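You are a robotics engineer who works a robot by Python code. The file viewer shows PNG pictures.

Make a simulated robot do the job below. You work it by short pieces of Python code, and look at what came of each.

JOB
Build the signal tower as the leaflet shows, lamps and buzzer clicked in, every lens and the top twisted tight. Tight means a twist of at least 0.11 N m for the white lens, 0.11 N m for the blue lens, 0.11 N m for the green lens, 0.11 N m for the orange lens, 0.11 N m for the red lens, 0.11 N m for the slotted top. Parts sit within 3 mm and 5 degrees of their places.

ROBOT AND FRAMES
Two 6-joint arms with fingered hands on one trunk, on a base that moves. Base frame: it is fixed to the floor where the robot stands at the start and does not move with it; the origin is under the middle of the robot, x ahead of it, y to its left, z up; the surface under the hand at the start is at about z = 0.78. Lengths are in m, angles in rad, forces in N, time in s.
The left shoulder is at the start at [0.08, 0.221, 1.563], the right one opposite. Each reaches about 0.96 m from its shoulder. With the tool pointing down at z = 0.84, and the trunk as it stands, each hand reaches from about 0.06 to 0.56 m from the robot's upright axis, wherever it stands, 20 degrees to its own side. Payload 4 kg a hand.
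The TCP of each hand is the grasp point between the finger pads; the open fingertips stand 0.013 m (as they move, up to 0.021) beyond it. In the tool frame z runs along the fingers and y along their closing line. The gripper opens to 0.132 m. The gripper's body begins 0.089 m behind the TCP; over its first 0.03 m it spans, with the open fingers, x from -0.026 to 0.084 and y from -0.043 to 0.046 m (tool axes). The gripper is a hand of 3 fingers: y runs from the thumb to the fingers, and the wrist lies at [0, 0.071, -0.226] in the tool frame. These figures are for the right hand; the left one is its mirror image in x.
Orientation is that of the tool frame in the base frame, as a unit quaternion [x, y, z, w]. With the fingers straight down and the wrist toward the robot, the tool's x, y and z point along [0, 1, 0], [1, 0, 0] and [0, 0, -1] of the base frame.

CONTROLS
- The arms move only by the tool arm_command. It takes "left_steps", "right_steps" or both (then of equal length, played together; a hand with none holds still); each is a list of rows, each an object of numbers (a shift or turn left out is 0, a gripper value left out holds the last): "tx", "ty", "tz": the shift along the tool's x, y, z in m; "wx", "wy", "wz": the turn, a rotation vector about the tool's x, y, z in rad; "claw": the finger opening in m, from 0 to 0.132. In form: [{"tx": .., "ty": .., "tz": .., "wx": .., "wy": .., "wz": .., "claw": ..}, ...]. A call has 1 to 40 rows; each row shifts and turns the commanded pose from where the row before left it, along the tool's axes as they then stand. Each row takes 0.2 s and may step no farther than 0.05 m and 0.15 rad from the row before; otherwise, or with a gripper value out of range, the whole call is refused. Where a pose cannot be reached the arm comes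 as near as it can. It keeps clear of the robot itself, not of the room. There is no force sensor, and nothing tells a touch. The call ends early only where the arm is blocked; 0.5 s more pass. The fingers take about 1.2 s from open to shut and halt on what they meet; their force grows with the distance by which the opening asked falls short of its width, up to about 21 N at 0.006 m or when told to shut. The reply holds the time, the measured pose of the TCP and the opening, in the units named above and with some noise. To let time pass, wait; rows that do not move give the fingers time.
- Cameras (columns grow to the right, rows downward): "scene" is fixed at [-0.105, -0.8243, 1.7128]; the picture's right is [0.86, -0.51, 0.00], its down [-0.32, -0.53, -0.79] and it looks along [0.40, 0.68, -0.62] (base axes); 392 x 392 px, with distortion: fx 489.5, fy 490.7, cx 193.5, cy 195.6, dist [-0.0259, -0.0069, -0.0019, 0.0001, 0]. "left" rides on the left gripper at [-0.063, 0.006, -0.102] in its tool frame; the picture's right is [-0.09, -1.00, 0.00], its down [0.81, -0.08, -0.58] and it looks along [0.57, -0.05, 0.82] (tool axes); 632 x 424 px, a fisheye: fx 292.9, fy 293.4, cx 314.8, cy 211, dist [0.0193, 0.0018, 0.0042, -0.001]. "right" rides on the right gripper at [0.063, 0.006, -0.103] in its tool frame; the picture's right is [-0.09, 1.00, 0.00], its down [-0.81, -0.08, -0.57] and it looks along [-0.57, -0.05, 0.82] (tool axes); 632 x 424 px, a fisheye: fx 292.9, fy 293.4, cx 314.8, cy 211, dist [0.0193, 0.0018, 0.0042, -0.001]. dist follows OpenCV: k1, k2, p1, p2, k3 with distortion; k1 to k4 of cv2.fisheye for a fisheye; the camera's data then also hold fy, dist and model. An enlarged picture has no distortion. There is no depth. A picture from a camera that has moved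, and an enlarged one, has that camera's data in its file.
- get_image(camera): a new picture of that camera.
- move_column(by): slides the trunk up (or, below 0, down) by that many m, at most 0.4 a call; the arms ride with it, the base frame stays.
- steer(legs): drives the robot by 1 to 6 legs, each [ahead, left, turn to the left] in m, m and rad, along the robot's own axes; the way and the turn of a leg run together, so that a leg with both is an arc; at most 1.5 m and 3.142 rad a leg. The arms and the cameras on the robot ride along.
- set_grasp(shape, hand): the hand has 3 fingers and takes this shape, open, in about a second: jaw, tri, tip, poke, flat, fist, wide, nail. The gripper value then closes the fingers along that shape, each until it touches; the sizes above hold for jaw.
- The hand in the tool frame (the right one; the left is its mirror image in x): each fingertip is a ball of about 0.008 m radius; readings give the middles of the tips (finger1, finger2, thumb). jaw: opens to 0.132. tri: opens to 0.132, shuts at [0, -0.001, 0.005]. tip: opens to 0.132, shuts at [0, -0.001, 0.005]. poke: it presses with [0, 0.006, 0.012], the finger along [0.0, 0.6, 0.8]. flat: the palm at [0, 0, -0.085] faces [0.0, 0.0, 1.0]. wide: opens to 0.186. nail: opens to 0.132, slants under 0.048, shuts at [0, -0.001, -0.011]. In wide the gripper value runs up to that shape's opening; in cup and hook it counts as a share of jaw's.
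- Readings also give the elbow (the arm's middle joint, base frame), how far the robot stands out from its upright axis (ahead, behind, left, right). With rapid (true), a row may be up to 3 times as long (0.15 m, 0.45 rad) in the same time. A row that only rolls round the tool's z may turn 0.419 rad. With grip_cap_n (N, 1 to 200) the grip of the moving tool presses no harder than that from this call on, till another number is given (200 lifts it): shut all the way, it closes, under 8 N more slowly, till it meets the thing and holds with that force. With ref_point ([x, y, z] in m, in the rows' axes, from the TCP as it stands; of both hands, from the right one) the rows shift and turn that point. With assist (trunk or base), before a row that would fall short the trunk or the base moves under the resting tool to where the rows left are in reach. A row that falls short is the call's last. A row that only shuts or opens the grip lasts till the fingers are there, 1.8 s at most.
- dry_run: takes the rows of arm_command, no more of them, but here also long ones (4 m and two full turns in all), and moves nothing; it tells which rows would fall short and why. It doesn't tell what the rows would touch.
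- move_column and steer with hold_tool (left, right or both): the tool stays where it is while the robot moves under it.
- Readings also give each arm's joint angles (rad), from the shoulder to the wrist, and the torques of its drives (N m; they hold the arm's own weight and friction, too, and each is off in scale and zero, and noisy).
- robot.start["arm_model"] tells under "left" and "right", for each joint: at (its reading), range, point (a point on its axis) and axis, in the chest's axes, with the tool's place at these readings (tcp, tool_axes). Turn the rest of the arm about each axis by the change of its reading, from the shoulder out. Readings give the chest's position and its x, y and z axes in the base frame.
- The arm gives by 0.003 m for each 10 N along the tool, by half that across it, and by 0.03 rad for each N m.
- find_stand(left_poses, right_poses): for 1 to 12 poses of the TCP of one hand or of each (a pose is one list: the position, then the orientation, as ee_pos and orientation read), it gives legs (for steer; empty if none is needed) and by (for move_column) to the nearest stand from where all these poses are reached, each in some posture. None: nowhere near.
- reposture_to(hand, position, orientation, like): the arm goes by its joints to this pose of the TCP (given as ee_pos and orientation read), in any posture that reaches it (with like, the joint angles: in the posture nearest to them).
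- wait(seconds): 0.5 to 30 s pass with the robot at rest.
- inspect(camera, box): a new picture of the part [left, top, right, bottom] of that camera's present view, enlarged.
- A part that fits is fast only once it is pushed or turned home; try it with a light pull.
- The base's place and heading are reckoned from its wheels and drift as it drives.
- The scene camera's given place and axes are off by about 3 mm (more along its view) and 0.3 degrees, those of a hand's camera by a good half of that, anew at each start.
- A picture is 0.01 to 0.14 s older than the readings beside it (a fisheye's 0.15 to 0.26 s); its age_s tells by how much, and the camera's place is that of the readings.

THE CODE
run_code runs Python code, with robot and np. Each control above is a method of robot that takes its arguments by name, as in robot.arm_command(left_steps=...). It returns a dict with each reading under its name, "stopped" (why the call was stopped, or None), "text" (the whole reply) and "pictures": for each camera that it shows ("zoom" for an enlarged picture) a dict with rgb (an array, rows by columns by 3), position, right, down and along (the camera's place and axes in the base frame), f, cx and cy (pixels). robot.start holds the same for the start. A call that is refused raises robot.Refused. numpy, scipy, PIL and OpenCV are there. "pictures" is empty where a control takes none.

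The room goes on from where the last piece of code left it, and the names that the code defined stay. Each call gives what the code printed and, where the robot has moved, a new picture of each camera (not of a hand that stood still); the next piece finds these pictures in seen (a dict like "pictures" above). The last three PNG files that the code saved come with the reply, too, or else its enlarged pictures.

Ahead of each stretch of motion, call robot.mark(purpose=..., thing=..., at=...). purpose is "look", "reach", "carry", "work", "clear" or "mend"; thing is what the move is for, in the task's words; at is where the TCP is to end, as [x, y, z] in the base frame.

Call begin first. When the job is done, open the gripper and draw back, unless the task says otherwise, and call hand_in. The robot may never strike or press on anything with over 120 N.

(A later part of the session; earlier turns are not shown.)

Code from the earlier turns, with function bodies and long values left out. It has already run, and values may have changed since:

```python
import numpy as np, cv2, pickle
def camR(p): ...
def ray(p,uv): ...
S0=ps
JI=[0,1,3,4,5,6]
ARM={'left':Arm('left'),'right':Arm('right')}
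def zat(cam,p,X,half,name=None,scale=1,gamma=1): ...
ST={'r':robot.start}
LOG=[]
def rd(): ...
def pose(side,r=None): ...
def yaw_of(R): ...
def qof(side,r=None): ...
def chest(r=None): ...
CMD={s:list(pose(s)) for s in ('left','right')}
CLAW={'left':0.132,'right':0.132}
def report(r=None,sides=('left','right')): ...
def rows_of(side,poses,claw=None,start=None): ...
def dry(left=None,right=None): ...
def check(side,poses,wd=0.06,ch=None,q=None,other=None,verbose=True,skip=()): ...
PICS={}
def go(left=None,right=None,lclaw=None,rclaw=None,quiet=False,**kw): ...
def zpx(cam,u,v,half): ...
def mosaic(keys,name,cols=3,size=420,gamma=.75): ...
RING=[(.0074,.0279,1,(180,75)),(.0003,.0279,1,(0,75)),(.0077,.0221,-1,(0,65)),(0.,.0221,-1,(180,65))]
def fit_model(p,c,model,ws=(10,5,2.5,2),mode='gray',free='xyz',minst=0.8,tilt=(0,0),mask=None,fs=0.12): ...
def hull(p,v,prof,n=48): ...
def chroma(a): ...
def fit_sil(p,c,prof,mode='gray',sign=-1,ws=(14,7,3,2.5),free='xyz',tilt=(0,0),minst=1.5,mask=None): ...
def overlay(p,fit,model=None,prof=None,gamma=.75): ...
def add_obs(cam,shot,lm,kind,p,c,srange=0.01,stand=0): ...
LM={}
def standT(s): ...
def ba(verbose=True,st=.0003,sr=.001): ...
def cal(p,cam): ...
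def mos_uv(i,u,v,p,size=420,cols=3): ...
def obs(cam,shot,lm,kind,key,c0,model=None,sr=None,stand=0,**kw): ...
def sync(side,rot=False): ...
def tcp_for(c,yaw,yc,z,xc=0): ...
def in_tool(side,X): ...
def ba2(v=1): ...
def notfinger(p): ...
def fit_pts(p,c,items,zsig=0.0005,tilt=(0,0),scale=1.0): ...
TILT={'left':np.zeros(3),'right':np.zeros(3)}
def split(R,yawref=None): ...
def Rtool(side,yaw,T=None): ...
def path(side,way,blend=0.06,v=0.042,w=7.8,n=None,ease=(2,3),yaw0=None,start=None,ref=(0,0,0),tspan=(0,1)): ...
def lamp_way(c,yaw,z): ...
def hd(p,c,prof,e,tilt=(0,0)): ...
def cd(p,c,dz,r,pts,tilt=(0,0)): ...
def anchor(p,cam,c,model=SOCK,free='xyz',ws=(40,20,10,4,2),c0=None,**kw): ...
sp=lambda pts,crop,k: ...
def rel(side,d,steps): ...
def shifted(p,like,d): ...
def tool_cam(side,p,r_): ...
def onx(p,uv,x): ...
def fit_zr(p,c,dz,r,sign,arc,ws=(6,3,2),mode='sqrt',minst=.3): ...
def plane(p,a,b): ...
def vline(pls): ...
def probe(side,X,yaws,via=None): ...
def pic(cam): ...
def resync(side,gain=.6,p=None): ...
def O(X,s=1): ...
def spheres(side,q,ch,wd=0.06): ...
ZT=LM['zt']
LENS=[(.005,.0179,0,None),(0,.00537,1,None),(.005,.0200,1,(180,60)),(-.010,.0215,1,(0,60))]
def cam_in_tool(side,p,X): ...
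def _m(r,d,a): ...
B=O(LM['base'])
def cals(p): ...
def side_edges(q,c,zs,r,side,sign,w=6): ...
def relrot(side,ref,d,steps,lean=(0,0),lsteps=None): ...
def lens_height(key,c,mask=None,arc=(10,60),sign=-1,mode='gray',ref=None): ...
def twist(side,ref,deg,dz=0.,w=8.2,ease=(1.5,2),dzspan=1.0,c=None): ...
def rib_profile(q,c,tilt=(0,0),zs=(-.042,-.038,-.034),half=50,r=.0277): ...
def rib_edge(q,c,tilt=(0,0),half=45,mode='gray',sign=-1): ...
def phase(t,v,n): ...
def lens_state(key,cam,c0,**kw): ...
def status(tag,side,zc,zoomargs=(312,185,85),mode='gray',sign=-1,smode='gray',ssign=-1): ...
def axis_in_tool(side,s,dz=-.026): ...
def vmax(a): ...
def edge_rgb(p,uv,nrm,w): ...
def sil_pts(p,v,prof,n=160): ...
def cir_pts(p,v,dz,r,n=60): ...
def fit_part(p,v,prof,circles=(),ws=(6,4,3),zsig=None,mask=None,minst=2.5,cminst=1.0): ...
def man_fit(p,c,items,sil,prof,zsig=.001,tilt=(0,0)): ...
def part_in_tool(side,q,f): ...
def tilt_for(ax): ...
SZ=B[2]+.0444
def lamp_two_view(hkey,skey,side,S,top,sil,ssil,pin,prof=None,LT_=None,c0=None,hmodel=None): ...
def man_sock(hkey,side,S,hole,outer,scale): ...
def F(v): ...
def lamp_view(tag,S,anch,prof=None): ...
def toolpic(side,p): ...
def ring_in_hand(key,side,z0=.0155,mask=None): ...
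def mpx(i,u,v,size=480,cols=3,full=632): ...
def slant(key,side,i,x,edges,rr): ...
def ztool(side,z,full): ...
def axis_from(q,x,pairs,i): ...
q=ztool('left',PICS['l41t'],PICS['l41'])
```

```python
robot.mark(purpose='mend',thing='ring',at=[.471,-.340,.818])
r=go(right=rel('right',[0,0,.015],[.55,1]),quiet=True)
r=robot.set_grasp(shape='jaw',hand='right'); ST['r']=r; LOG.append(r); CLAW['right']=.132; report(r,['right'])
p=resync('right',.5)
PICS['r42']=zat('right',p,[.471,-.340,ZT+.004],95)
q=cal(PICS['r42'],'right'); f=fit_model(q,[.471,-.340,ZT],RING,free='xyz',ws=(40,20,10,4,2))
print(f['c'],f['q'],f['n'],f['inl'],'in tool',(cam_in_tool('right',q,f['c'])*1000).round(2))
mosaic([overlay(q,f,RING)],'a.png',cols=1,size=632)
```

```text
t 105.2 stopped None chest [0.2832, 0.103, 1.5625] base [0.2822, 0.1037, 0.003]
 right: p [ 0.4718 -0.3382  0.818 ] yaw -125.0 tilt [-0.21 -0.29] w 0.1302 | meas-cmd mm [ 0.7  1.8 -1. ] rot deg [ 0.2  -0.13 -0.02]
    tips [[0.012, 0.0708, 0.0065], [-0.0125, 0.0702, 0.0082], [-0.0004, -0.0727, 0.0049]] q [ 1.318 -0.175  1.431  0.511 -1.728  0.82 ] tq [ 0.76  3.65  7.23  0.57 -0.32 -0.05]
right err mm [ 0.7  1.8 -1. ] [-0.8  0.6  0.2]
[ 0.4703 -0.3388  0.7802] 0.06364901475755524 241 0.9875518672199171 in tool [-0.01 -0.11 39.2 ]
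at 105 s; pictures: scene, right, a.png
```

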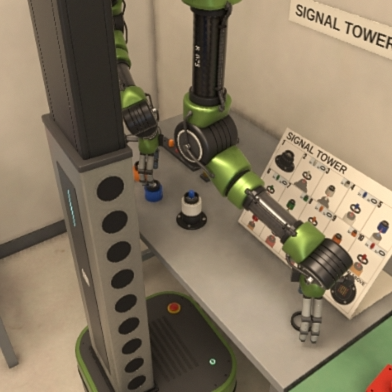

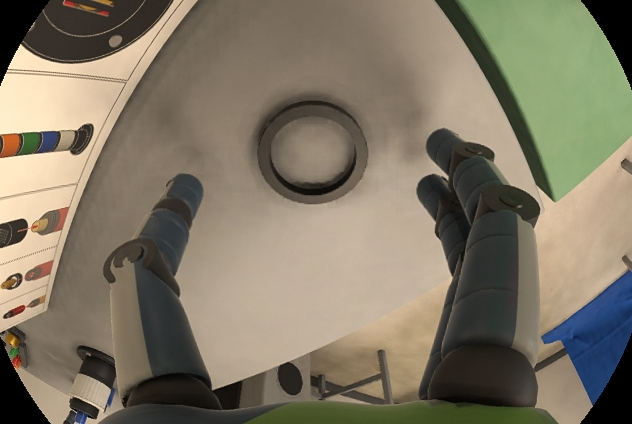

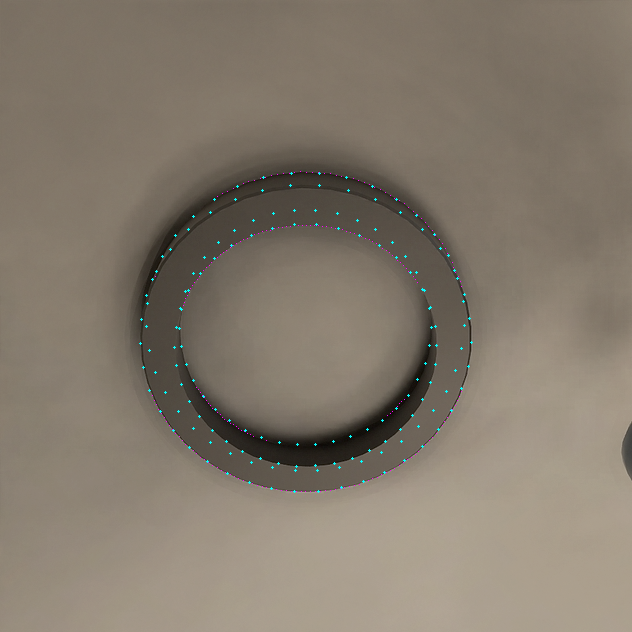

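```python
robot.mark(purpose='reach',thing='ring',at=[.4705,-.339,.7935])
R=CMD['right'][1]; d=R@np.array([0,-.0008,.0252])
ps=rel('right',d,[.05,.15,.3,.5,.72,.9,1])
r=go(right=ps,rclaw=[.108,.085,.064,.064,.064,.064,.064])
print(CMD['right'][0])
PICS['r43']=zpx('right',312,190,100)
q=cal(PICS['r43'],'right'); f=fit_model(q,[.4703,-.3388,ZT+.001],RING,free='xyz',ws=(30,15,8,4,2))
print(f['c'],f['q'],f['n'],f['inl'],'in tool',(cam_in_tool('right',q,f['c'])*1000).round(2))
mosaic([overlay(q,f,RING)],'a.png',cols=1,size=632)
```

```text
t 107.2 stopped None chest [0.2832, 0.103, 1.5625] base [0.2822, 0.1037, 0.003]
 right: p [ 0.4729 -0.3402  0.7944] yaw -125.0 tilt [-0.21 -0.29] w 0.0609 | meas-cmd mm [ 1.5 -1.2  0.8] rot deg [ 0.2  -0.13 -0.02]
    tips [[0.0114, 0.0402, 0.0052], [-0.0123, 0.0375, 0.0044], [0.0001, -0.0385, 0.0046]] q [ 1.316 -0.143  1.319  0.508 -1.66   0.782] tq [ 0.74  3.78  7.09  0.51 -0.34 -0.04]
[ 0.4714 -0.339   0.7936]
[ 0.4716 -0.3402  0.7796] 0.06399312391850917 223 0.9955156950672646 in tool [-0.57  0.2  14.67]
at 107 s; pictures: scene, right, a.png
```

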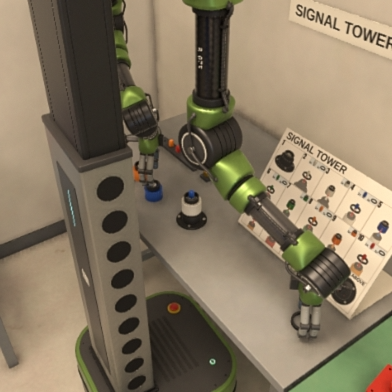

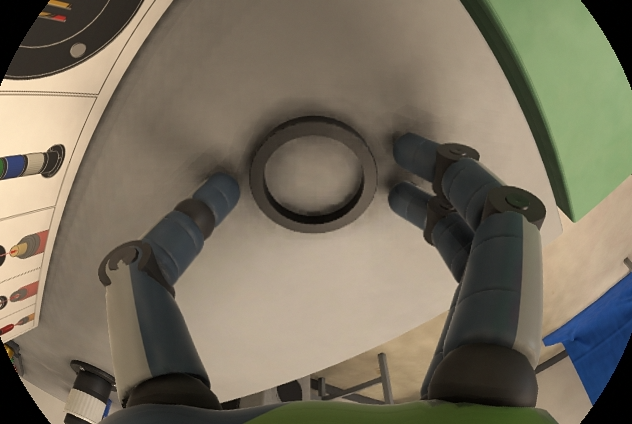

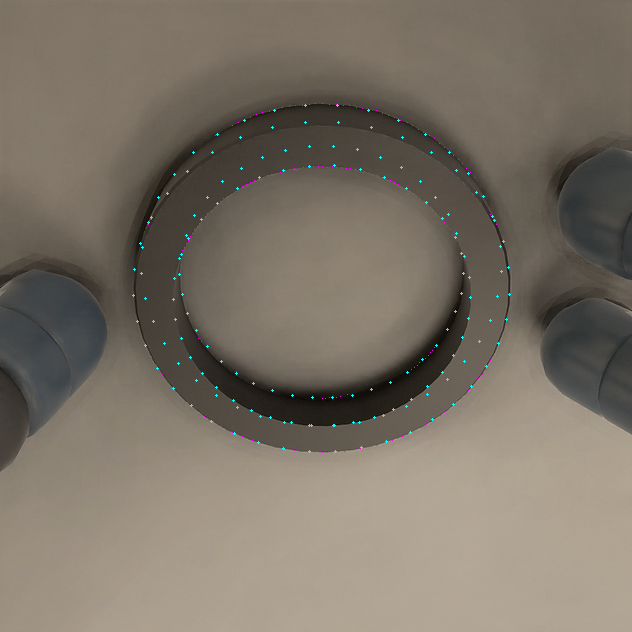

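```python
robot.mark(purpose='reach',thing='ring',at=list(map(float,CMD['right'][0])))
r=go(right=[tuple(CMD['right'])],rclaw=[0.0],grip_cap_n=3)
T=np.array(r['right_fingertips'])*1000; print('dy',T[:2,1].mean()-T[2,1])
PICS['r44']=zpx('right',312,190,100)
q,f,a,ax=ring_in_hand('r44','right',.0146)
mosaic([overlay(q,f,RING)],'a.png',cols=1,size=632)
```

```text
t 108.3 stopped None chest [0.2831, 0.103, 1.5625] base [0.2822, 0.1037, 0.003]
 right: p [ 0.4728 -0.3402  0.7948] yaw -125.2 tilt [-0.21 -0.29] w 0.0494 | meas-cmd mm [ 1.4 -1.2  1.2] rot deg [ 0.2  -0.13 -0.17]
    tips [[0.0116, 0.0313, 0.0051], [-0.0118, 0.0335, 0.0047], [0.0002, -0.0343, 0.0043]] q [ 1.316 -0.143  1.321  0.508 -1.662  0.782] tq [ 0.39  3.73  6.82  0.41 -0.36 -0.05]
dy 66.69999999999999
ring in tool [-0.2  0.6 14.4] axis [-0.9  0.3] lean [-0.6  0.5] 0.059 223 0.99
at 108 s; pictures: scene, right, a.png
```

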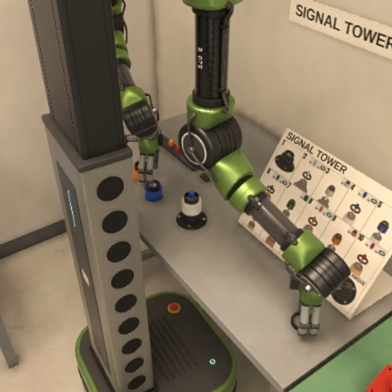

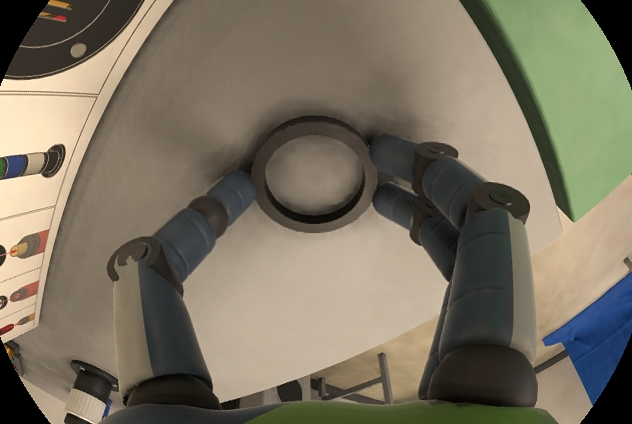

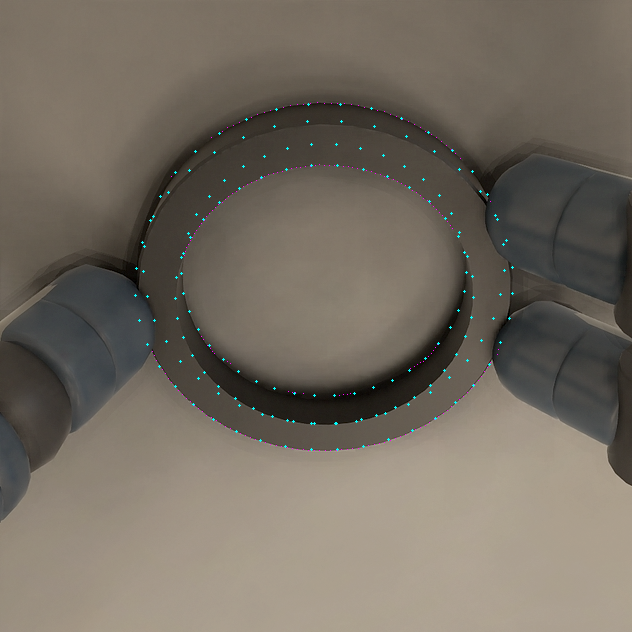

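```python
robot.mark(purpose='carry',thing='ring',at=[.4714,-.339,.8186])
r=go(right=rel('right',[0,0,.025],np.array([1,2.5,4.5,7,11,17,25])/25),grip_cap_n=3)
T=np.array(r['right_fingertips'])*1000; print('dy',T[:2,1].mean()-T[2,1])
PICS['r45']=zpx('right',312,190,100)
q,f,a,ax=ring_in_hand('r45','right',.016)
mosaic([overlay(q,f,RING)],'a.png',cols=1,size=632)
```

```text
t 110.5 stopped None chest [0.2832, 0.1029, 1.5625] base [0.2822, 0.1037, 0.003]
 right: p [ 0.4726 -0.3388  0.8191] yaw -125.2 tilt [-0.21 -0.29] w 0.0447 | meas-cmd mm [1.2 0.2 0.5] rot deg [ 0.2  -0.13 -0.17]
    tips [[0.0116, 0.0296, 0.005], [-0.0119, 0.0297, 0.0052], [-0.0001, -0.0308, 0.003]] q [ 1.318 -0.176  1.433  0.511 -1.73   0.82 ] tq [ 0.42  4.27  6.95  0.46 -0.49 -0.11]
dy 60.45
ring in tool [ 0.2  2.6 16.7] axis [0.8 7.6] lean [-3.5 -6.5] 0.038 231 1.0
at 110 s; pictures: scene, right, a.png
```

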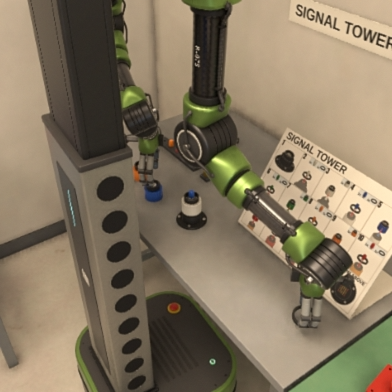

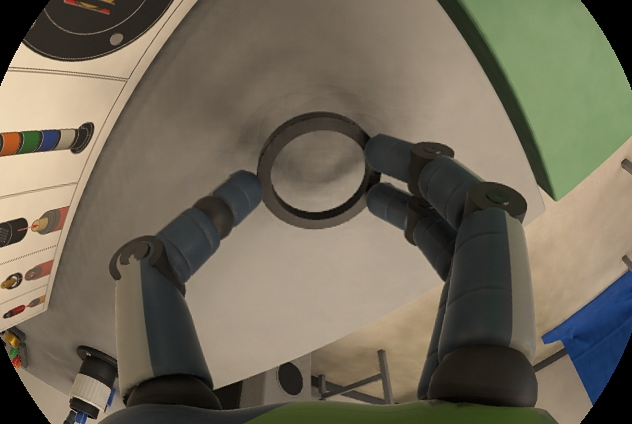

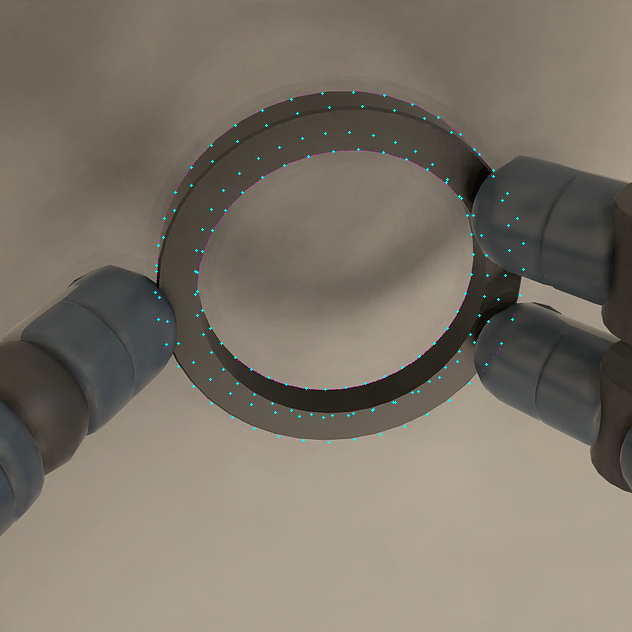

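```python
RING2=RING+[(.0077,.0279,0,(0,60)),(.0077,.0221,0,(180,50))]
def ring_fit(key,side,z0=.0167,mask=None,y0=0.):
    q=cal(PICS[key],side); P,R=CMD[side]; best=None
    for t in (0,.06,.12):
        ax=R@np.array([0,t,-1.]); c0=np.array(q['position'])+R@(np.array([0,y0,z0])-toolpic(side,q)['position'])
        f=fit_model(q,c0,RING,free='xyzab',tilt=ax[:2],ws=(30,15,8,5,3,2),mask=mask,minst=.5)
        if f is None: continue
        a,ax=part_in_tool(side,q,f); print('  ',(a*1000).round(2),np.degrees(ax[:2]).round(1),round(f['q'],3),[len(e) for e in f['E']],round(f['inl'],2))
        if best is None or f['n']*f['inl']>best['n']*best['inl']: best=f
    a,ax=part_in_tool(side,q,best); return q,best,a,ax
q,f,a,ax=ring_fit('r45','right',y0=.002)
mosaic([overlay(q,f,RING)],'a.png',cols=1,size=800)
print(a,ax,np.degrees(tilt_for(ax)))
```

```text
[ 0.17  2.63 16.68] [0.8 7.6] 0.039 [7, 65, 80, 80] 1.0
   [ 0.18  2.63 16.65] [0.8 7.6] 0.038 [7, 65, 80, 80] 1.0
   [ 0.17  2.63 16.68] [0.8 7.6] 0.039 [7, 65, 80, 80] 1.0
[0.0002 0.0026 0.0167] [ 0.0137  0.133  -0.991 ] [-7.619   0.7824 -0.    ]
at 110 s; pictures: a.png
```

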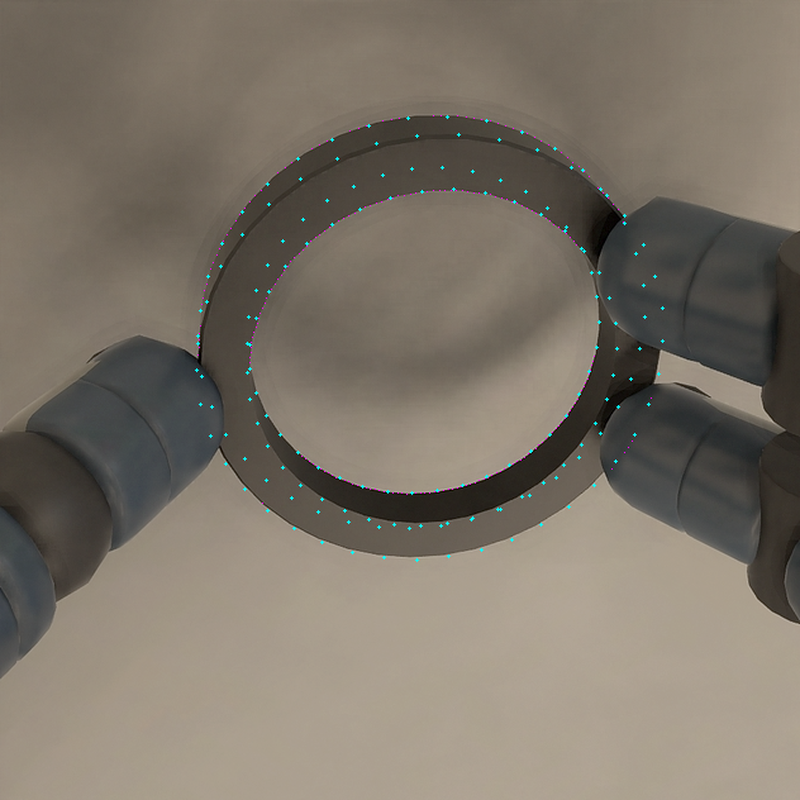

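```python
RING3=[(.0074,.0279,0,(180,55)),(.0003,.0279,1,(0,75)),(.0077,.0221,-1,(0,65)),(0.,.0221,-1,(180,65)),(.0077,.0221,1,(180,45))]
f2=fit_model(q,f['c'],RING3,free='xyzab',tilt=f['tilt'],ws=(8,6,4,3,2),minst=.5)
a,ax=part_in_tool('right',q,f2); print((a*1000).round(2),np.degrees(ax[:2]).round(1),round(f2['q'],3),[len(e) for e in f2['E']],round(f2['inl'],2))
mosaic([overlay(q,f2,RING)],'a.png',cols=1,size=800)
S=np.r_[B[:2],SZ]
TILT['right']=tilt_for(ax); REFR=a.copy(); print(np.degrees(TILT['right']),REFR)
zh=SZ+.005+.007
way=[(.468,-.30,.87,-118),(.445,-.06,SZ+.045,-100),(S[0],S[1],SZ+.036,-92),(S[0],S[1],zh,-92)]
ps=path('right',way,blend=[.05,.08,.012],ref=REFR,ease=(3,5),v=.04)
qs=check('right',ps,wd=.05)
print([np.round((p+R@REFR-S)*1000).tolist() for p,R in ps[-8:]])
```

```text
[ 0.12  2.55 17.32] [0.2 7.7] 0.039 [68, 72, 80, 7, 80] 1.0
[-7.7148  0.1747 -0.    ] [0.0001 0.0026 0.0173]
right: n=17 ikerr 0.0000 margin 0.128 (5, 3) maxdq 0.51 qend [-1.2  -0.43  1.88  0.22 -0.92  2.72] {'arm': (0.032, 'palm', 14), 'tower': (-0.002, 'finger', 16)}
[[7.0, -156.0, 42.0], [5.0, -117.0, 42.0], [3.0, -78.0, 40.0], [2.0, -43.0, 38.0], [1.0, -15.0, 37.0], [0.0, -0.0, 28.0], [0.0, 0.0, 16.0], [0.0, -0.0, 12.0]]
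at 110 s; pictures: a.png
```

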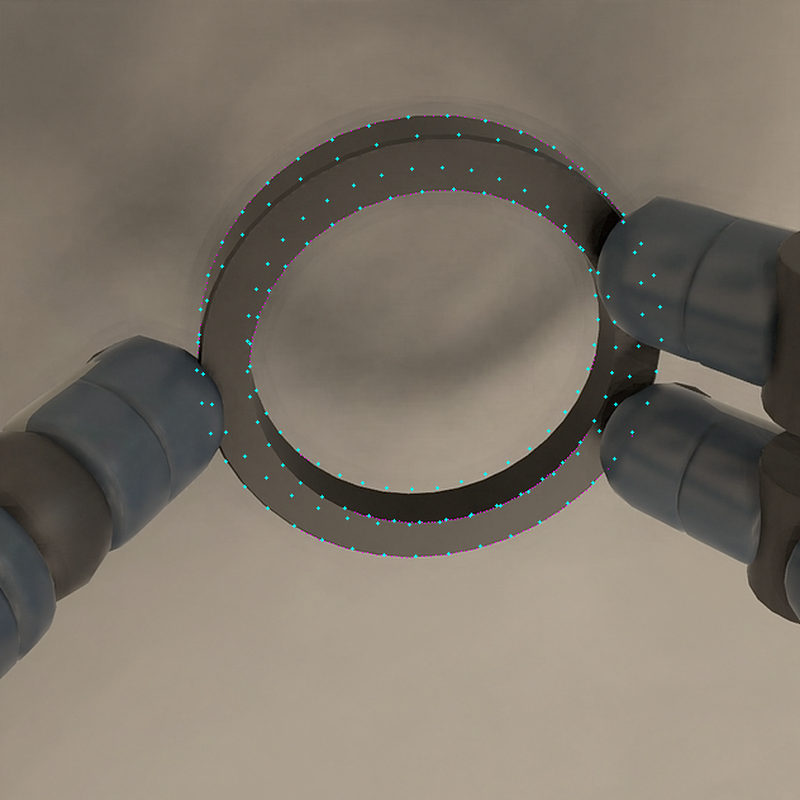

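```python
REFR=np.array([.00015,.0026,.0170]); TILT['right']=np.radians([-7.9,.4,0])
ps=path('right',way,blend=[.05,.08,.012],ref=REFR,ease=(3,5),v=.04)
# left: measure the blue lens once more from the hover
pl=resync('left',.5)
PICS['l46']=zat('left',pl,O(LM['blue']),70)
q=cal(PICS['l46'],'left'); f=fit_model(q,O(LM['blue']),LENS,free='xyz',ws=(25,12,5,2.5),mode='sqrt',minst=.25)
cb=cam_in_tool('left',q,f['c']); print('blue',f['c'],round(f['inl'],2),f['n'],'in tool',(cb*1000).round(1))
mosaic([overlay(q,f,LENS)],'a.png',cols=1,size=632)
P,R=CMD['left']; cw=P+R@cb; print(cw)
pl_=path('left',[tcp_for(cw,-132,.0012,ZT+.027,.0002)],n=8)
ql=check('left',pl_,wd=.07,skip=('blue',)); check('right',ps,wd=.05,other=ql);
```

```text
left err mm [-0.9  0.9 -0.7] [-0.9 -0.3 -0.2]
blue [0.3955 0.2632 0.8253] 1.0 294 in tool [ 2.1  1.3 40.3]
[0.3957 0.2638 0.8252]
left: n=8 ikerr 0.0000 margin 0.178 (1, 0) maxdq 0.04 qend [-1.68 -0.58  1.65 -0.39 -1.66 -0.54] {'orange': (0.04, 'finger', 5)}
right: n=17 ikerr 0.0000 margin 0.130 (5, 3) maxdq 0.51 qend [-1.21 -0.43  1.87  0.21 -0.92  2.72] {'arm': (0.013, 'palm', 14), 'tower': (-0.002, 'finger', 16)}
at 110 s; pictures: a.png
```

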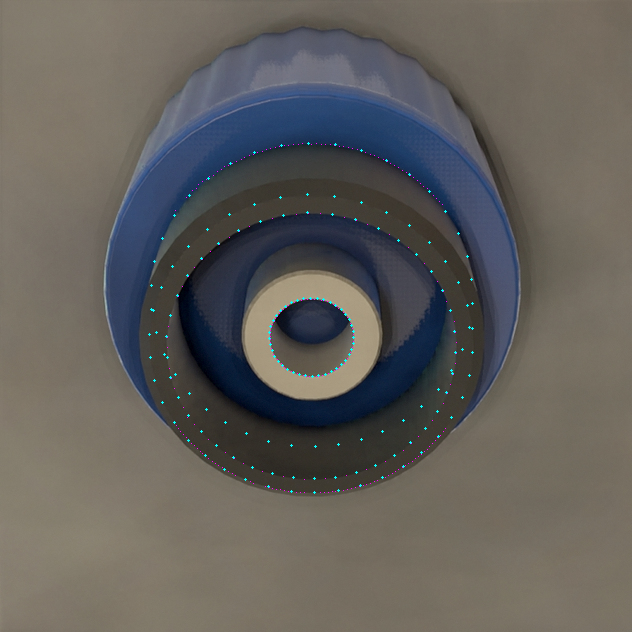

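```python
CBLUE=cw.copy()
robot.mark(purpose='carry',thing='ring',at=list(map(float,ps[-1][0])))
r=go(right=ps,grip_cap_n=3)
T=np.array(r['right_fingertips'])*1000; print('dy',T[:2,1].mean()-T[2,1])
PICS['r47']=zpx('right',312,185,100); PICS['s47']=zat('scene',S0,S+[0,0,.005],32)
mosaic(['r47','s47'],'a.png',cols=2,size=700)
```

```text
t 112.2 stopped None chest [0.2829, 0.1035, 1.5625] base [0.2822, 0.1037, 0.003]
 right: p [ 0.4617 -0.2105  0.9011] yaw -111.7 tilt [-1.08 -2.59] w 0.0447 | meas-cmd mm [  23.9 -326.1    9.4] rot deg [  5.1   -0.61 -19.68]
    tips [[0.0116, 0.0296, 0.005], [-0.0119, 0.0297, 0.0052], [-0.0001, -0.0308, 0.003]] q [ 1.08  -0.553  1.96   0.496 -1.831  0.892] tq [ 1.36 -2.41  7.23  0.6  -0.46 -0.14]
!!! SHORT: ["right hand out of reach, approached as far as the arm can: row 6 (row 6: the arm would meet the robot's body; short by 0.016 m and 0.017 rad)", "right joints allow a turn about the tool's z of: [1.047, 0.0]"]
dy 60.45
at 112 s; pictures: scene, right, a.png
```

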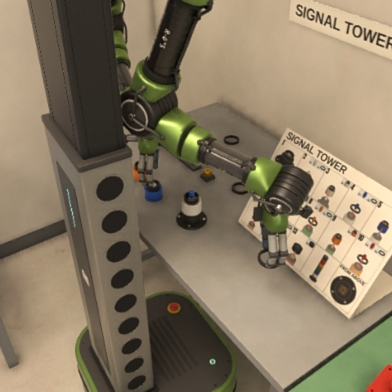

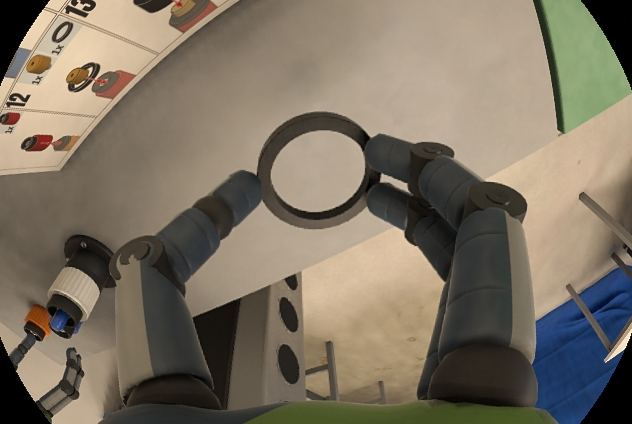

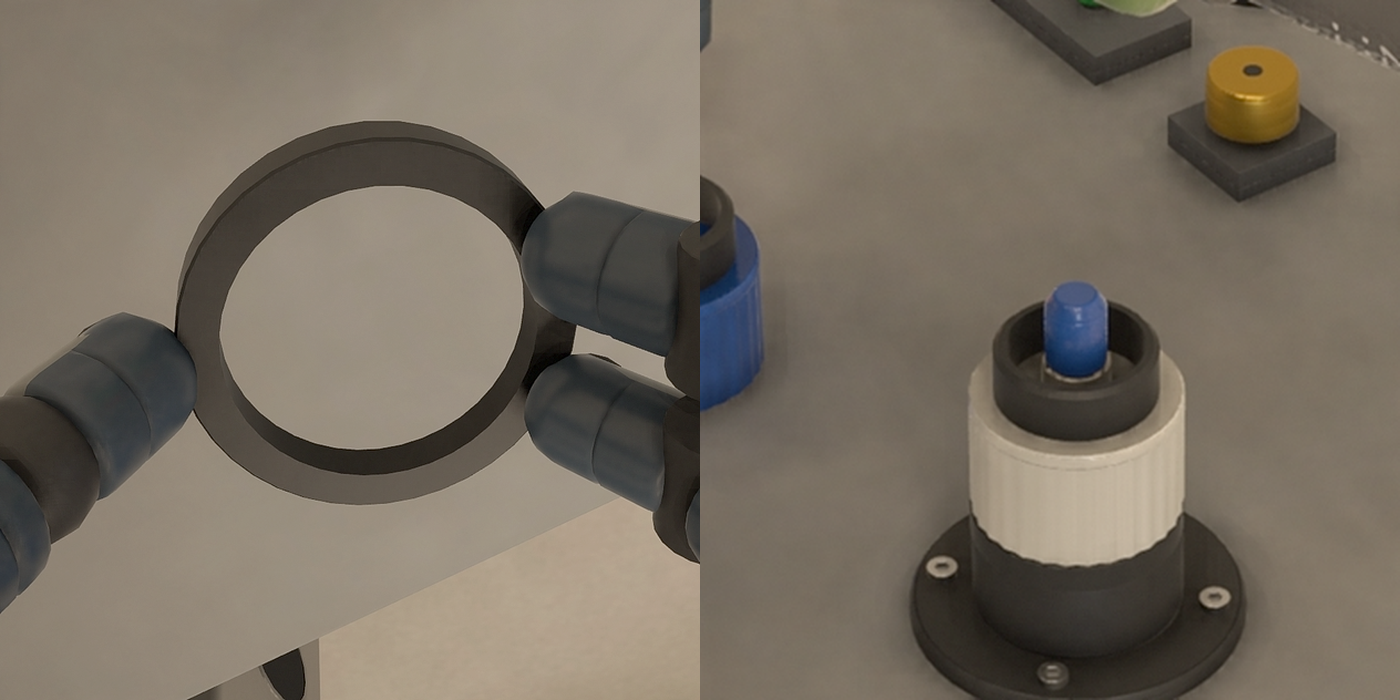

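```python
print(rd()['right_elbow'],rd()['left_elbow'],rd()['chest position'])
def elbow(side,q,ch=None):
    ch=ch or chest(); t,R,Ps,As=ARM[side].fk(q,True); return ch[1]@Ps[2]+ch[0]
print(elbow('right',qof('right')))
for way in ([(.50,-.15,SZ+.04,-85),(.49,-.02,SZ+.04,-70),(S[0],S[1],SZ+.036,-80),(S[0],S[1],zh,-80)],
            [(.51,-.16,SZ+.04,-95),(.50,-.02,SZ+.04,-85),(S[0],S[1],SZ+.036,-90),(S[0],S[1],zh,-90)]):
    ps=path('right',way,blend=[.05,.08,.012],ref=REFR,ease=(2,5),v=.04)
    qs=check('right',ps,wd=.05); print([elbow('right',q)[:2].round(2).tolist() for q in qs]); dry(right=ps)
```

```text
[0.2823, 0.0271, 1.2261] [0.3927, 0.5208, 1.2431] [0.2829, 0.1035, 1.5625]
[0.2818 0.025  1.2235]
right: n=14 ikerr 0.0000 margin 0.188 (5, 0) maxdq 0.29 qend [-1.18 -0.43  1.87  0.35 -0.99  2.44] {'arm': (0.03, 'palm', 11), 'tower': (-0.002, 'finger', 13)}
[[0.27, 0.02], [0.25, 0.01], [0.23, -0.0], [0.21, -0.03], [0.18, -0.07], [0.17, -0.12], [0.18, -0.17], [0.2, -0.21], [0.24, -0.24], [0.27, -0.25], [0.3, -0.24], [0.31, -0.23], [0.31, -0.23], [0.31, -0.23]]
dry: right hand would fall short: row 1, 2, 3, 4, 5, 6, 7, 8, 9, 10, 11, 12, 13, 14 (row 1: the arm would meet the robot's body; short by 0.005 m and 0.035 rad; another posture of the arm reaches the last pose; with assist the robot looks for a place from which the rows are in reach)
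right fingertips at the last pose, as now bent (base frame): [[0.454, 0.086, 0.89], [0.431, 0.082, 0.89], [0.432, 0.144, 0.883]]
right: n=14 ikerr 0.0000 margin 0.195 (5, 0) maxdq 0.26 qend [-1.2  -0.43  1.87  0.24 -0.93  2.67] {'arm': (0.032, 'palm', 11), 'tower': (-0.002, 'finger', 13)}
[[0.27, 0.02], [0.25, 0.01], [0.22, -0.02], [0.19, -0.05], [0.17, -0.09], [0.17, -0.14], [0.19, -0.19], [0.21, -0.23], [0.25, -0.25], [0.28, -0.25], [0.3, -0.25], [0.31, -0.24], [0.31, -0.24], [0.31, -0.23]]
dry: right hand would fall short: row 1, 2, 3, 4, 5, 6, 7, 8, 9, 10, 11, 12, 14 (row 1: the arm would meet the robot's body; short by 0.008 m and 0.035 rad; another posture of the arm reaches the last pose; with assist the robot looks for a place from which the rows are in reach)
right fingertips at the last pose, as now bent (base frame): [[0.45, 0.084, 0.89], [0.426, 0.084, 0.889], [0.439, 0.144, 0.883]]
at 112 s; pictures: scene
```

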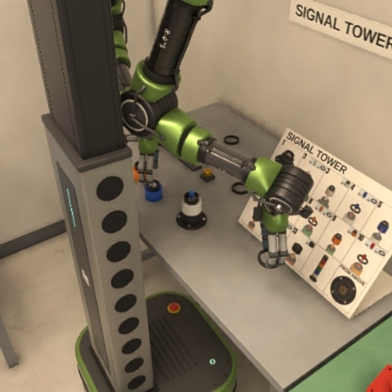

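```python
def dryq(left=None,right=None):
    n=max(len(left or []),len(right or [])); A={}
    for s,ps in (('left',left),('right',right)):
        if ps: A[s+'_steps']=rows_of(s,list(ps)+[ps[-1]]*(n-len(ps)))
    t=robot.dry_run(**A)['text']; return ('fall short' not in t),' '.join(l for l in t.split('\n') if 'fingertips at' not in l)[:260]
C=[]
for x1,y1,yw1,x2,yw2,dz in [(.52,-.21,-100,.52,-80,.03),(.53,-.21,-100,.53,-80,.02),(.54,-.21,-100,.535,-80,.02),(.53,-.22,-100,.53,-70,0.),(.55,-.22,-100,.545,-75,.02)]:
    way=[(x1,y1,SZ+dz,yw1),(x2,-.04,SZ+.036,yw2),(S[0],S[1],SZ+.036,-80),(S[0],S[1],zh,-80)]
    ps=path('right',way,blend=[.05,.08,.012],ref=REFR,ease=(2,5),v=.04)
    qs=check('right',ps,wd=.05); print([elbow('right',q)[:2].round(2).tolist() for q in qs[:9]]); ok,t=dryq(right=ps); print(ok,t); C.append((ok,ps))
```

```text
right: n=14 ikerr 0.0000 margin 0.191 (5, 0) maxdq 0.25 qend [-1.18 -0.43  1.87  0.35 -0.99  2.44] {'arm': (0.03, 'palm', 11), 'tower': (-0.002, 'finger', 13)}
[[0.27, 0.01], [0.26, -0.01], [0.24, -0.03], [0.21, -0.05], [0.19, -0.09], [0.19, -0.13], [0.19, -0.17], [0.21, -0.21], [0.25, -0.24]]
False right hand would fall short: row 1, 2, 3, 4, 5, 6, 7, 8, 9, 10, 11, 12, 13, 14 (row 1: the arm would meet the robot's body; short by 0.01 m and 0.035 rad; another posture of the arm reaches the last pose; with assist the robot looks for a place from which the 
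right: n=14 ikerr 0.0000 margin 0.197 (5, 0) maxdq 0.25 qend [-1.18 -0.43  1.87  0.35 -0.99  2.44] {'arm': (0.03, 'palm', 11), 'tower': (-0.002, 'finger', 13)}
[[0.27, 0.01], [0.26, -0.01], [0.25, -0.04], [0.22, -0.06], [0.2, -0.09], [0.2, -0.13], [0.2, -0.17], [0.22, -0.2], [0.24, -0.23]]
False right hand would fall short: row 1, 2, 3, 4, 5, 6, 7, 8, 9, 10, 11, 12, 13, 14 (row 1: the arm would meet the robot's body; short by 0.01 m and 0.035 rad; another posture of the arm reaches the last pose; with assist the robot looks for a place from which the 
right: n=15 ikerr 0.0000 margin 0.198 (5, 0) maxdq 0.23 qend [-1.18 -0.43  1.87  0.35 -0.99  2.44] {'leaf': (0.055, 'cam', 3), 'arm': (0.03, 'palm', 12), 'tower': (-0.002, 'finger', 14)}
[[0.27, 0.01], [0.27, -0.01], [0.26, -0.04], [0.24, -0.06], [0.22, -0.08], [0.2, -0.11], [0.2, -0.14], [0.21, -0.18], [0.22, -0.21]]
False right hand would fall short: row 1, 2, 3, 4, 5, 6, 7, 8, 9, 10, 11, 12, 13, 14 (row 1: the arm would meet the robot's body; short by 0.009 m and 0.017 rad; another posture of the arm reaches the last pose; with assist the robot looks for a place from which the
right: n=15 ikerr 0.0000 margin 0.199 (5, 0) maxdq 0.24 qend [-1.18 -0.43  1.87  0.35 -0.99  2.44] {'leaf': (0.056, 'cam', 3), 'arm': (0.03, 'palm', 12), 'tower': (-0.002, 'finger', 14)}
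[[0.27, 0.01], [0.27, -0.01], [0.27, -0.04], [0.24, -0.05], [0.22, -0.07], [0.21, -0.1], [0.2, -0.14], [0.21, -0.17], [0.22, -0.21]]
False right hand would fall short: row 1, 2, 3, 4, 5, 6, 7, 8, 9, 10, 11, 12, 13, 14 (row 1: the arm would meet the robot's body; short by 0.01 m and 0.035 rad; another posture of the arm reaches the last pose; with assist the robot looks for a place from which the 
right: n=15 ikerr 0.0000 margin 0.196 (5, 0) maxdq 0.23 qend [-1.18 -0.43  1.87  0.35 -0.99  2.44] {'leaf': (0.047, 'cam', 3), 'arm': (0.03, 'palm', 12), 'tower': (-0.002, 'finger', 14)}
[[0.27, 0.01], [0.27, -0.01], [0.27, -0.05], [0.25, -0.06], [0.23, -0.08], [0.22, -0.1], [0.21, -0.14], [0.21, -0.17], [0.23, -0.2]]
False right hand would fall short: row 1, 2, 3, 4, 5, 6, 7, 8, 9, 10, 11, 12, 13, 14 (row 1: the arm would meet the robot's body; short by 0.01 m and 0.017 rad; another posture of the arm reaches the last pose; with assist the robot looks for a place from which the
at 112 s; pictures: scene
```

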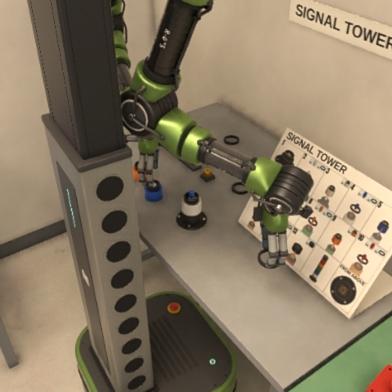

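```python
import re
P0,R0=CMD['right']; print(P0,split(R0))
def short_rows(t):
    m=re.search(r'fall short: row ([0-9, ]+)',t); return [] if not m else [int(x) for x in m.group(1).replace(' ','').strip(',').split(',')]
for d in [(0,0,0),(0,-.01,0),(.01,-.01,0),(.01,0,0),(0,0,-.01),(.01,-.02,-.01),(.02,-.02,-.02),(.03,-.01,-.02),(.03,0,-.02)]:
    ps=[(P0+np.array(d),R0)]; q=check('right',ps,verbose=False)[0]; ok,t=dryq(right=ps); print(d,elbow('right',q).round(3),ok,t[:100] if not ok else '')
safe=[(P0+np.array([.02,-.06,-.03])*k,R0) for k in (.33,.66,1)]
print(dryq(right=safe))
sh=np.array([.359,-.122])
for az in (-60,-45,-30,-15,0,15,30):
    res=[]
    for rr in (.30,.27,.24,.21,.18):
        yaw=-100+ (az+60)*.3; R=Rtool('right',yaw); w=np.r_[sh+rr*np.array([np.cos(np.radians(az)),np.sin(np.radians(az))]),1.13]
        res.append((w-R@[0,.071,-.226],R))
    far=[]
    for a_ in np.arange(-60,az,15):
        R=Rtool('right',-100+(a_+60)*.3); w=np.r_[sh+.33*np.array([np.cos(np.radians(a_)),np.sin(np.radians(a_))]),1.13]; far.append((w-R@[0,.071,-.226],R))
    ps=safe+far+res; qs=check('right',ps,verbose=False); ok,t=dryq(right=ps); sr=short_rows(t); n0=len(safe+far)
    print(az,[(elbow('right',q)[:2].round(2).tolist(),'X' if n0+i+1 in sr else 'ok') for i,q in enumerate(qs[n0:])],[s for s in sr if s<=n0],t[t.find('('):][:70])
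```

```text
[ 0.4617 -0.2105  0.9011] (np.float64(-111.67582089240231), array([-0.049 , -0.0008,  0.    ]))
(0, 0, 0) [0.279 0.023 1.223] True 
(0, -0.01, 0) [0.287 0.019 1.22 ] True 
(0.01, -0.01, 0) [0.282 0.011 1.218] True 
(0.01, 0, 0) [0.274 0.015 1.221] False right hand would fall short: row 1 (row 1: the arm would meet the robot's body; short by 0.01 m and 
(0, 0, -0.01) [0.28  0.021 1.222] True 
(0.01, -0.02, -0.01) [0.29  0.004 1.213] True 
(0.02, -0.02, -0.02) [ 0.289 -0.005  1.211] True 
(0.03, -0.01, -0.02) [ 0.279 -0.008  1.212] False right hand would fall short: row 1 (row 1: the arm would meet the robot's body; short by 0.038 m and
(0.03, 0, -0.02) [ 0.271 -0.005  1.214] False right hand would fall short: row 1 (row 1: the arm would meet the robot's body; short by 0.036 m and
(True, 'every row is in reach')
-60 [([0.34, -0.09], 'ok'), ([0.33, -0.06], 'ok'), ([0.31, -0.04], 'ok'), ([0.3, -0.01], 'ok'), ([0.28, 0.01], 'ok')] [] h
-45 [([0.33, -0.09], 'ok'), ([0.31, -0.07], 'ok'), ([0.29, -0.05], 'ok'), ([0.27, -0.03], 'ok'), ([0.25, -0.01], 'X')] [] (row 9: the arm would meet the robot's body; short by 0.025 m and 0.0 
-30 [([0.33, -0.1], 'ok'), ([0.3, -0.09], 'ok'), ([0.28, -0.07], 'ok'), ([0.25, -0.06], 'ok'), ([0.23, -0.04], 'X')] [] (row 10: the arm would meet the robot's body; short by 0.025 m and 0.0
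-15 [([0.32, -0.11], 'ok'), ([0.29, -0.1], 'ok'), ([0.27, -0.09], 'ok'), ([0.24, -0.09], 'ok'), ([0.21, -0.08], 'ok')] [] h
0 [([0.32, -0.12], 'ok'), ([0.29, -0.12], 'ok'), ([0.26, -0.12], 'ok'), ([0.23, -0.12], 'ok'), ([0.21, -0.12], 'ok')] [] h
15 [([0.32, -0.13], 'ok'), ([0.29, -0.14], 'ok'), ([0.26, -0.14], 'ok'), ([0.24, -0.15], 'ok'), ([0.21, -0.16], 'ok')] [] h
30 [([0.32, -0.14], 'ok'), ([0.3, -0.15], 'ok'), ([0.27, -0.17], 'ok'), ([0.25, -0.18], 'ok'), ([0.23, -0.2], 'ok')] [] h
at 112 s; pictures: scene
```

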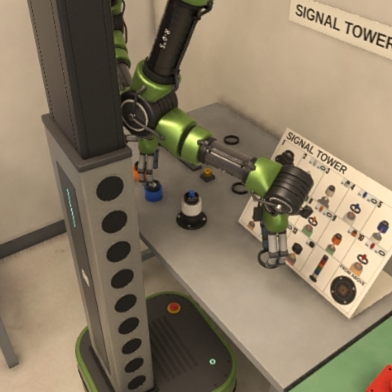

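```python
best=None
for x1,y1,x2,y2,dz in [(.505,-.245,.535,-.17,.025),(.51,-.255,.54,-.18,.025),(.515,-.26,.545,-.19,.02),(.52,-.27,.55,-.2,.02)]:
    way=[(x1,y1,SZ+dz,-108),(x2,y2,SZ+dz,-98),(.52,-.03,SZ+.036,-82),(S[0],S[1],SZ+.036,-80),(S[0],S[1],zh,-80)]
    ps=path('right',way,blend=[.04,.05,.08,.012],ref=REFR,ease=(2,5),v=.04)
    qs=check('right',ps,wd=.05); ok,t=dryq(right=ps); print(ok,t[:120])
    if ok: best=ps; break
if best:
    ps=best; print([np.round((p+R@REFR-S)*1000).tolist() for p,R in ps[-6:]])
    robot.mark(purpose='carry',thing='ring',at=list(map(float,ps[-1][0])))
    r=go(right=ps,grip_cap_n=3)
    T=np.array(r['right_fingertips'])*1000; print('dy',T[:2,1].mean()-T[2,1])
    PICS['r48']=zpx('right',312,185,100); PICS['s48']=zat('scene',S0,S+[0,0,.005],32)
    mosaic(['r48','s48'],'a.png',cols=2,size=700)
```

```text
right: n=15 ikerr 0.0000 margin 0.179 (5, 1) maxdq 0.24 qend [-1.18 -0.43  1.87  0.35 -0.99  2.44] {'arm': (0.03, 'palm', 12), 'tower': (-0.002, 'finger', 14)}
False right hand would fall short: row 1, 2, 3, 4, 5, 6, 7, 8, 9, 10, 11, 12, 13, 14 (row 1: the arm would meet the robot's bo
right: n=15 ikerr 0.0000 margin 0.170 (5, 1) maxdq 0.25 qend [-1.18 -0.43  1.87  0.35 -0.99  2.44] {'leaf': (0.059, 'cam', 4), 'arm': (0.03, 'palm', 12), 'tower': (-0.002, 'finger', 14)}
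False right hand would fall short: row 3, 4, 5, 6, 7, 8, 9, 10, 11, 12, 13 (row 3: the arm would meet the robot's body; short 
right: n=16 ikerr 0.0000 margin 0.176 (5, 1) maxdq 0.24 qend [-1.18 -0.43  1.87  0.35 -0.99  2.44] {'leaf': (0.054, 'cam', 4), 'arm': (0.03, 'palm', 13), 'tower': (-0.002, 'finger', 15)}
False right hand would fall short: row 5, 6, 7, 8, 9, 10, 11, 12, 13, 14 (row 5: the arm would meet the robot's body; short by
right: n=16 ikerr 0.0000 margin 0.172 (5, 1) maxdq 0.24 qend [-1.18 -0.43  1.87  0.35 -0.99  2.44] {'leaf': (0.05, 'cam', 4), 'arm': (0.03, 'palm', 13), 'tower': (-0.002, 'finger', 15)}
False right hand would fall short: row 6, 7, 8, 9, 10, 11, 12, 13, 14 (row 6: the arm would meet the robot's body; short by 0.
at 112 s; pictures: scene
```

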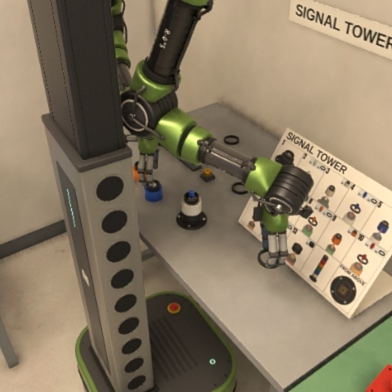

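```python
print([elbow('right',q)[:2].round(3).tolist() for q in qs[:9]])
C=[]
for x1,y1,x2,y2,dz,yw1,yw2,x3 in [(.51,-.25,.535,-.17,-.01,-105,-88,.53),(.51,-.25,.535,-.17,-.025,-105,-88,.53),(.515,-.26,.545,-.18,-.02,-100,-80,.535),(.52,-.27,.55,-.19,0,-100,-75,.54),(.52,-.27,.55,-.19,.01,-95,-65,.54)]:
    way=[(x1,y1,SZ+dz,yw1),(x2,y2,SZ+dz,yw2),(x3,-.04,SZ+dz*.5+.015,min(max(yw2,-80),-65)),(S[0]+.03,S[1]-.05,SZ+.036,-78),(S[0],S[1],SZ+.036,-80),(S[0],S[1],zh,-80)]
    ps=path('right',way,blend=[.04,.05,.06,.03,.012],ref=REFR,ease=(2,5),v=.04)
    qs=check('right',ps,wd=.05); ok,t=dryq(right=ps); print([elbow('right',q)[:2].round(3).tolist() for q in qs[:9]]); print(ok,t[:100]); C.append((ok,ps))
```

```text
[[0.28, 0.015], [0.288, -0.011], [0.295, -0.042], [0.276, -0.049], [0.251, -0.055], [0.224, -0.069], [0.203, -0.095], [0.193, -0.132], [0.197, -0.173]]
right: n=16 ikerr 0.0000 margin 0.193 (5, 0) maxdq 0.22 qend [-1.18 -0.43  1.87  0.35 -0.99  2.44] {'leaf': (0.045, 'cam', 5), 'arm': (0.03, 'palm', 13), 'tower': (-0.002, 'finger', 15)}
[[0.28, 0.014], [0.285, -0.012], [0.286, -0.038], [0.265, -0.046], [0.243, -0.06], [0.222, -0.081], [0.209, -0.11], [0.205, -0.143], [0.211, -0.178]]
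False right hand would fall short: row 5, 6, 7, 8, 9, 10, 11, 12, 13, 14 (row 5: the arm would meet the ro
right: n=16 ikerr 0.0000 margin 0.197 (5, 0) maxdq 0.22 qend [-1.18 -0.43  1.87  0.35 -0.99  2.44] {'leaf': (0.038, 'cam', 4), 'arm': (0.03, 'palm', 13), 'tower': (-0.002, 'finger', 15)}
[[0.28, 0.015], [0.285, -0.01], [0.29, -0.039], [0.271, -0.047], [0.249, -0.06], [0.227, -0.08], [0.213, -0.107], [0.208, -0.141], [0.212, -0.175]]
False right hand would fall short: row 6, 7, 8, 9, 10, 11, 12, 13, 14 (row 6: the arm would meet the robot
right: n=17 ikerr 0.0000 margin 0.189 (5, 0) maxdq 0.22 qend [-1.18 -0.43  1.87  0.35 -0.99  2.44] {'leaf': (0.033, 'cam', 5), 'arm': (0.03, 'palm', 14), 'tower': (-0.002, 'finger', 16)}
[[0.28, 0.014], [0.287, -0.013], [0.299, -0.044], [0.29, -0.053], [0.274, -0.061], [0.253, -0.071], [0.232, -0.087], [0.218, -0.112], [0.212, -0.143]]
True every row is in reach
right: n=18 ikerr 0.0000 margin 0.142 (5, 3) maxdq 0.22 qend [-1.18 -0.43  1.87  0.35 -0.99  2.44] {'leaf': (0.037, 'finger', 6), 'arm': (0.03, 'palm', 15), 'tower': (-0.002, 'finger', 17)}
[[0.28, 0.014], [0.288, -0.013], [0.302, -0.046], [0.298, -0.055], [0.287, -0.059], [0.273, -0.066], [0.252, -0.076], [0.233, -0.092], [0.221, -0.116]]
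True every row is in reach
right: n=18 ikerr 0.0000 margin 0.070 (5, 5) maxdq 0.28 qend [-1.18 -0.43  1.87  0.35 -0.99  2.44] {'leaf': (0.038, 'finger', 7), 'arm': (0.03, 'palm', 15), 'tower': (-0.002, 'finger', 17)}
[[0.28, 0.013], [0.288, -0.016], [0.302, -0.047], [0.301, -0.057], [0.29, -0.06], [0.281, -0.066], [0.264, -0.074], [0.243, -0.087], [0.228, -0.109]]
True every row is in reach
at 112 s; pictures: scene
```

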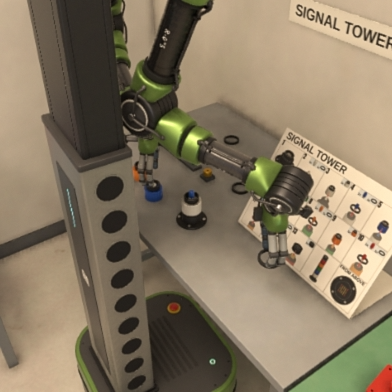

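```python
ps=C[3][1]; print([np.round((p+R@REFR-S)*1000).tolist() for p,R in ps[-6:]])
robot.mark(purpose='carry',thing='ring',at=list(map(float,ps[-1][0])))
r=go(right=ps,grip_cap_n=3)
T=np.array(r['right_fingertips'])*1000; print('dy',T[:2,1].mean()-T[2,1])
PICS['r48']=zpx('right',312,185,100); PICS['s48']=zat('scene',S0,S+[0,0,.005],32)
mosaic(['r48','s48'],'a.png',cols=2,size=700)
```

```text
[[39.0, -63.0, 33.0], [21.0, -35.0, 36.0], [7.0, -12.0, 36.0], [0.0, -0.0, 27.0], [0.0, 0.0, 16.0], [0.0, 0.0, 12.0]]
t 116.3 stopped None chest [0.283, 0.1036, 1.5625] base [0.2822, 0.1037, 0.003]
 right: p [0.4389 0.1149 0.8899] yaw -79.8 tilt [ 1.84 -7.75] w 0.0447 | meas-cmd mm [ 2.1 -0.6 -1.8] rot deg [-0.07 -0.05  0.24]
    tips [[0.0116, 0.0296, 0.005], [-0.0119, 0.0297, 0.0052], [-0.0009, -0.0301, 0.0034]] q [-1.182 -0.433  1.868  0.346 -0.974  2.44 ] tq [ 0.83  0.7   8.19  0.41  0.21 -0.03]
dy 59.75
at 116 s; pictures: scene, right, a.png
```

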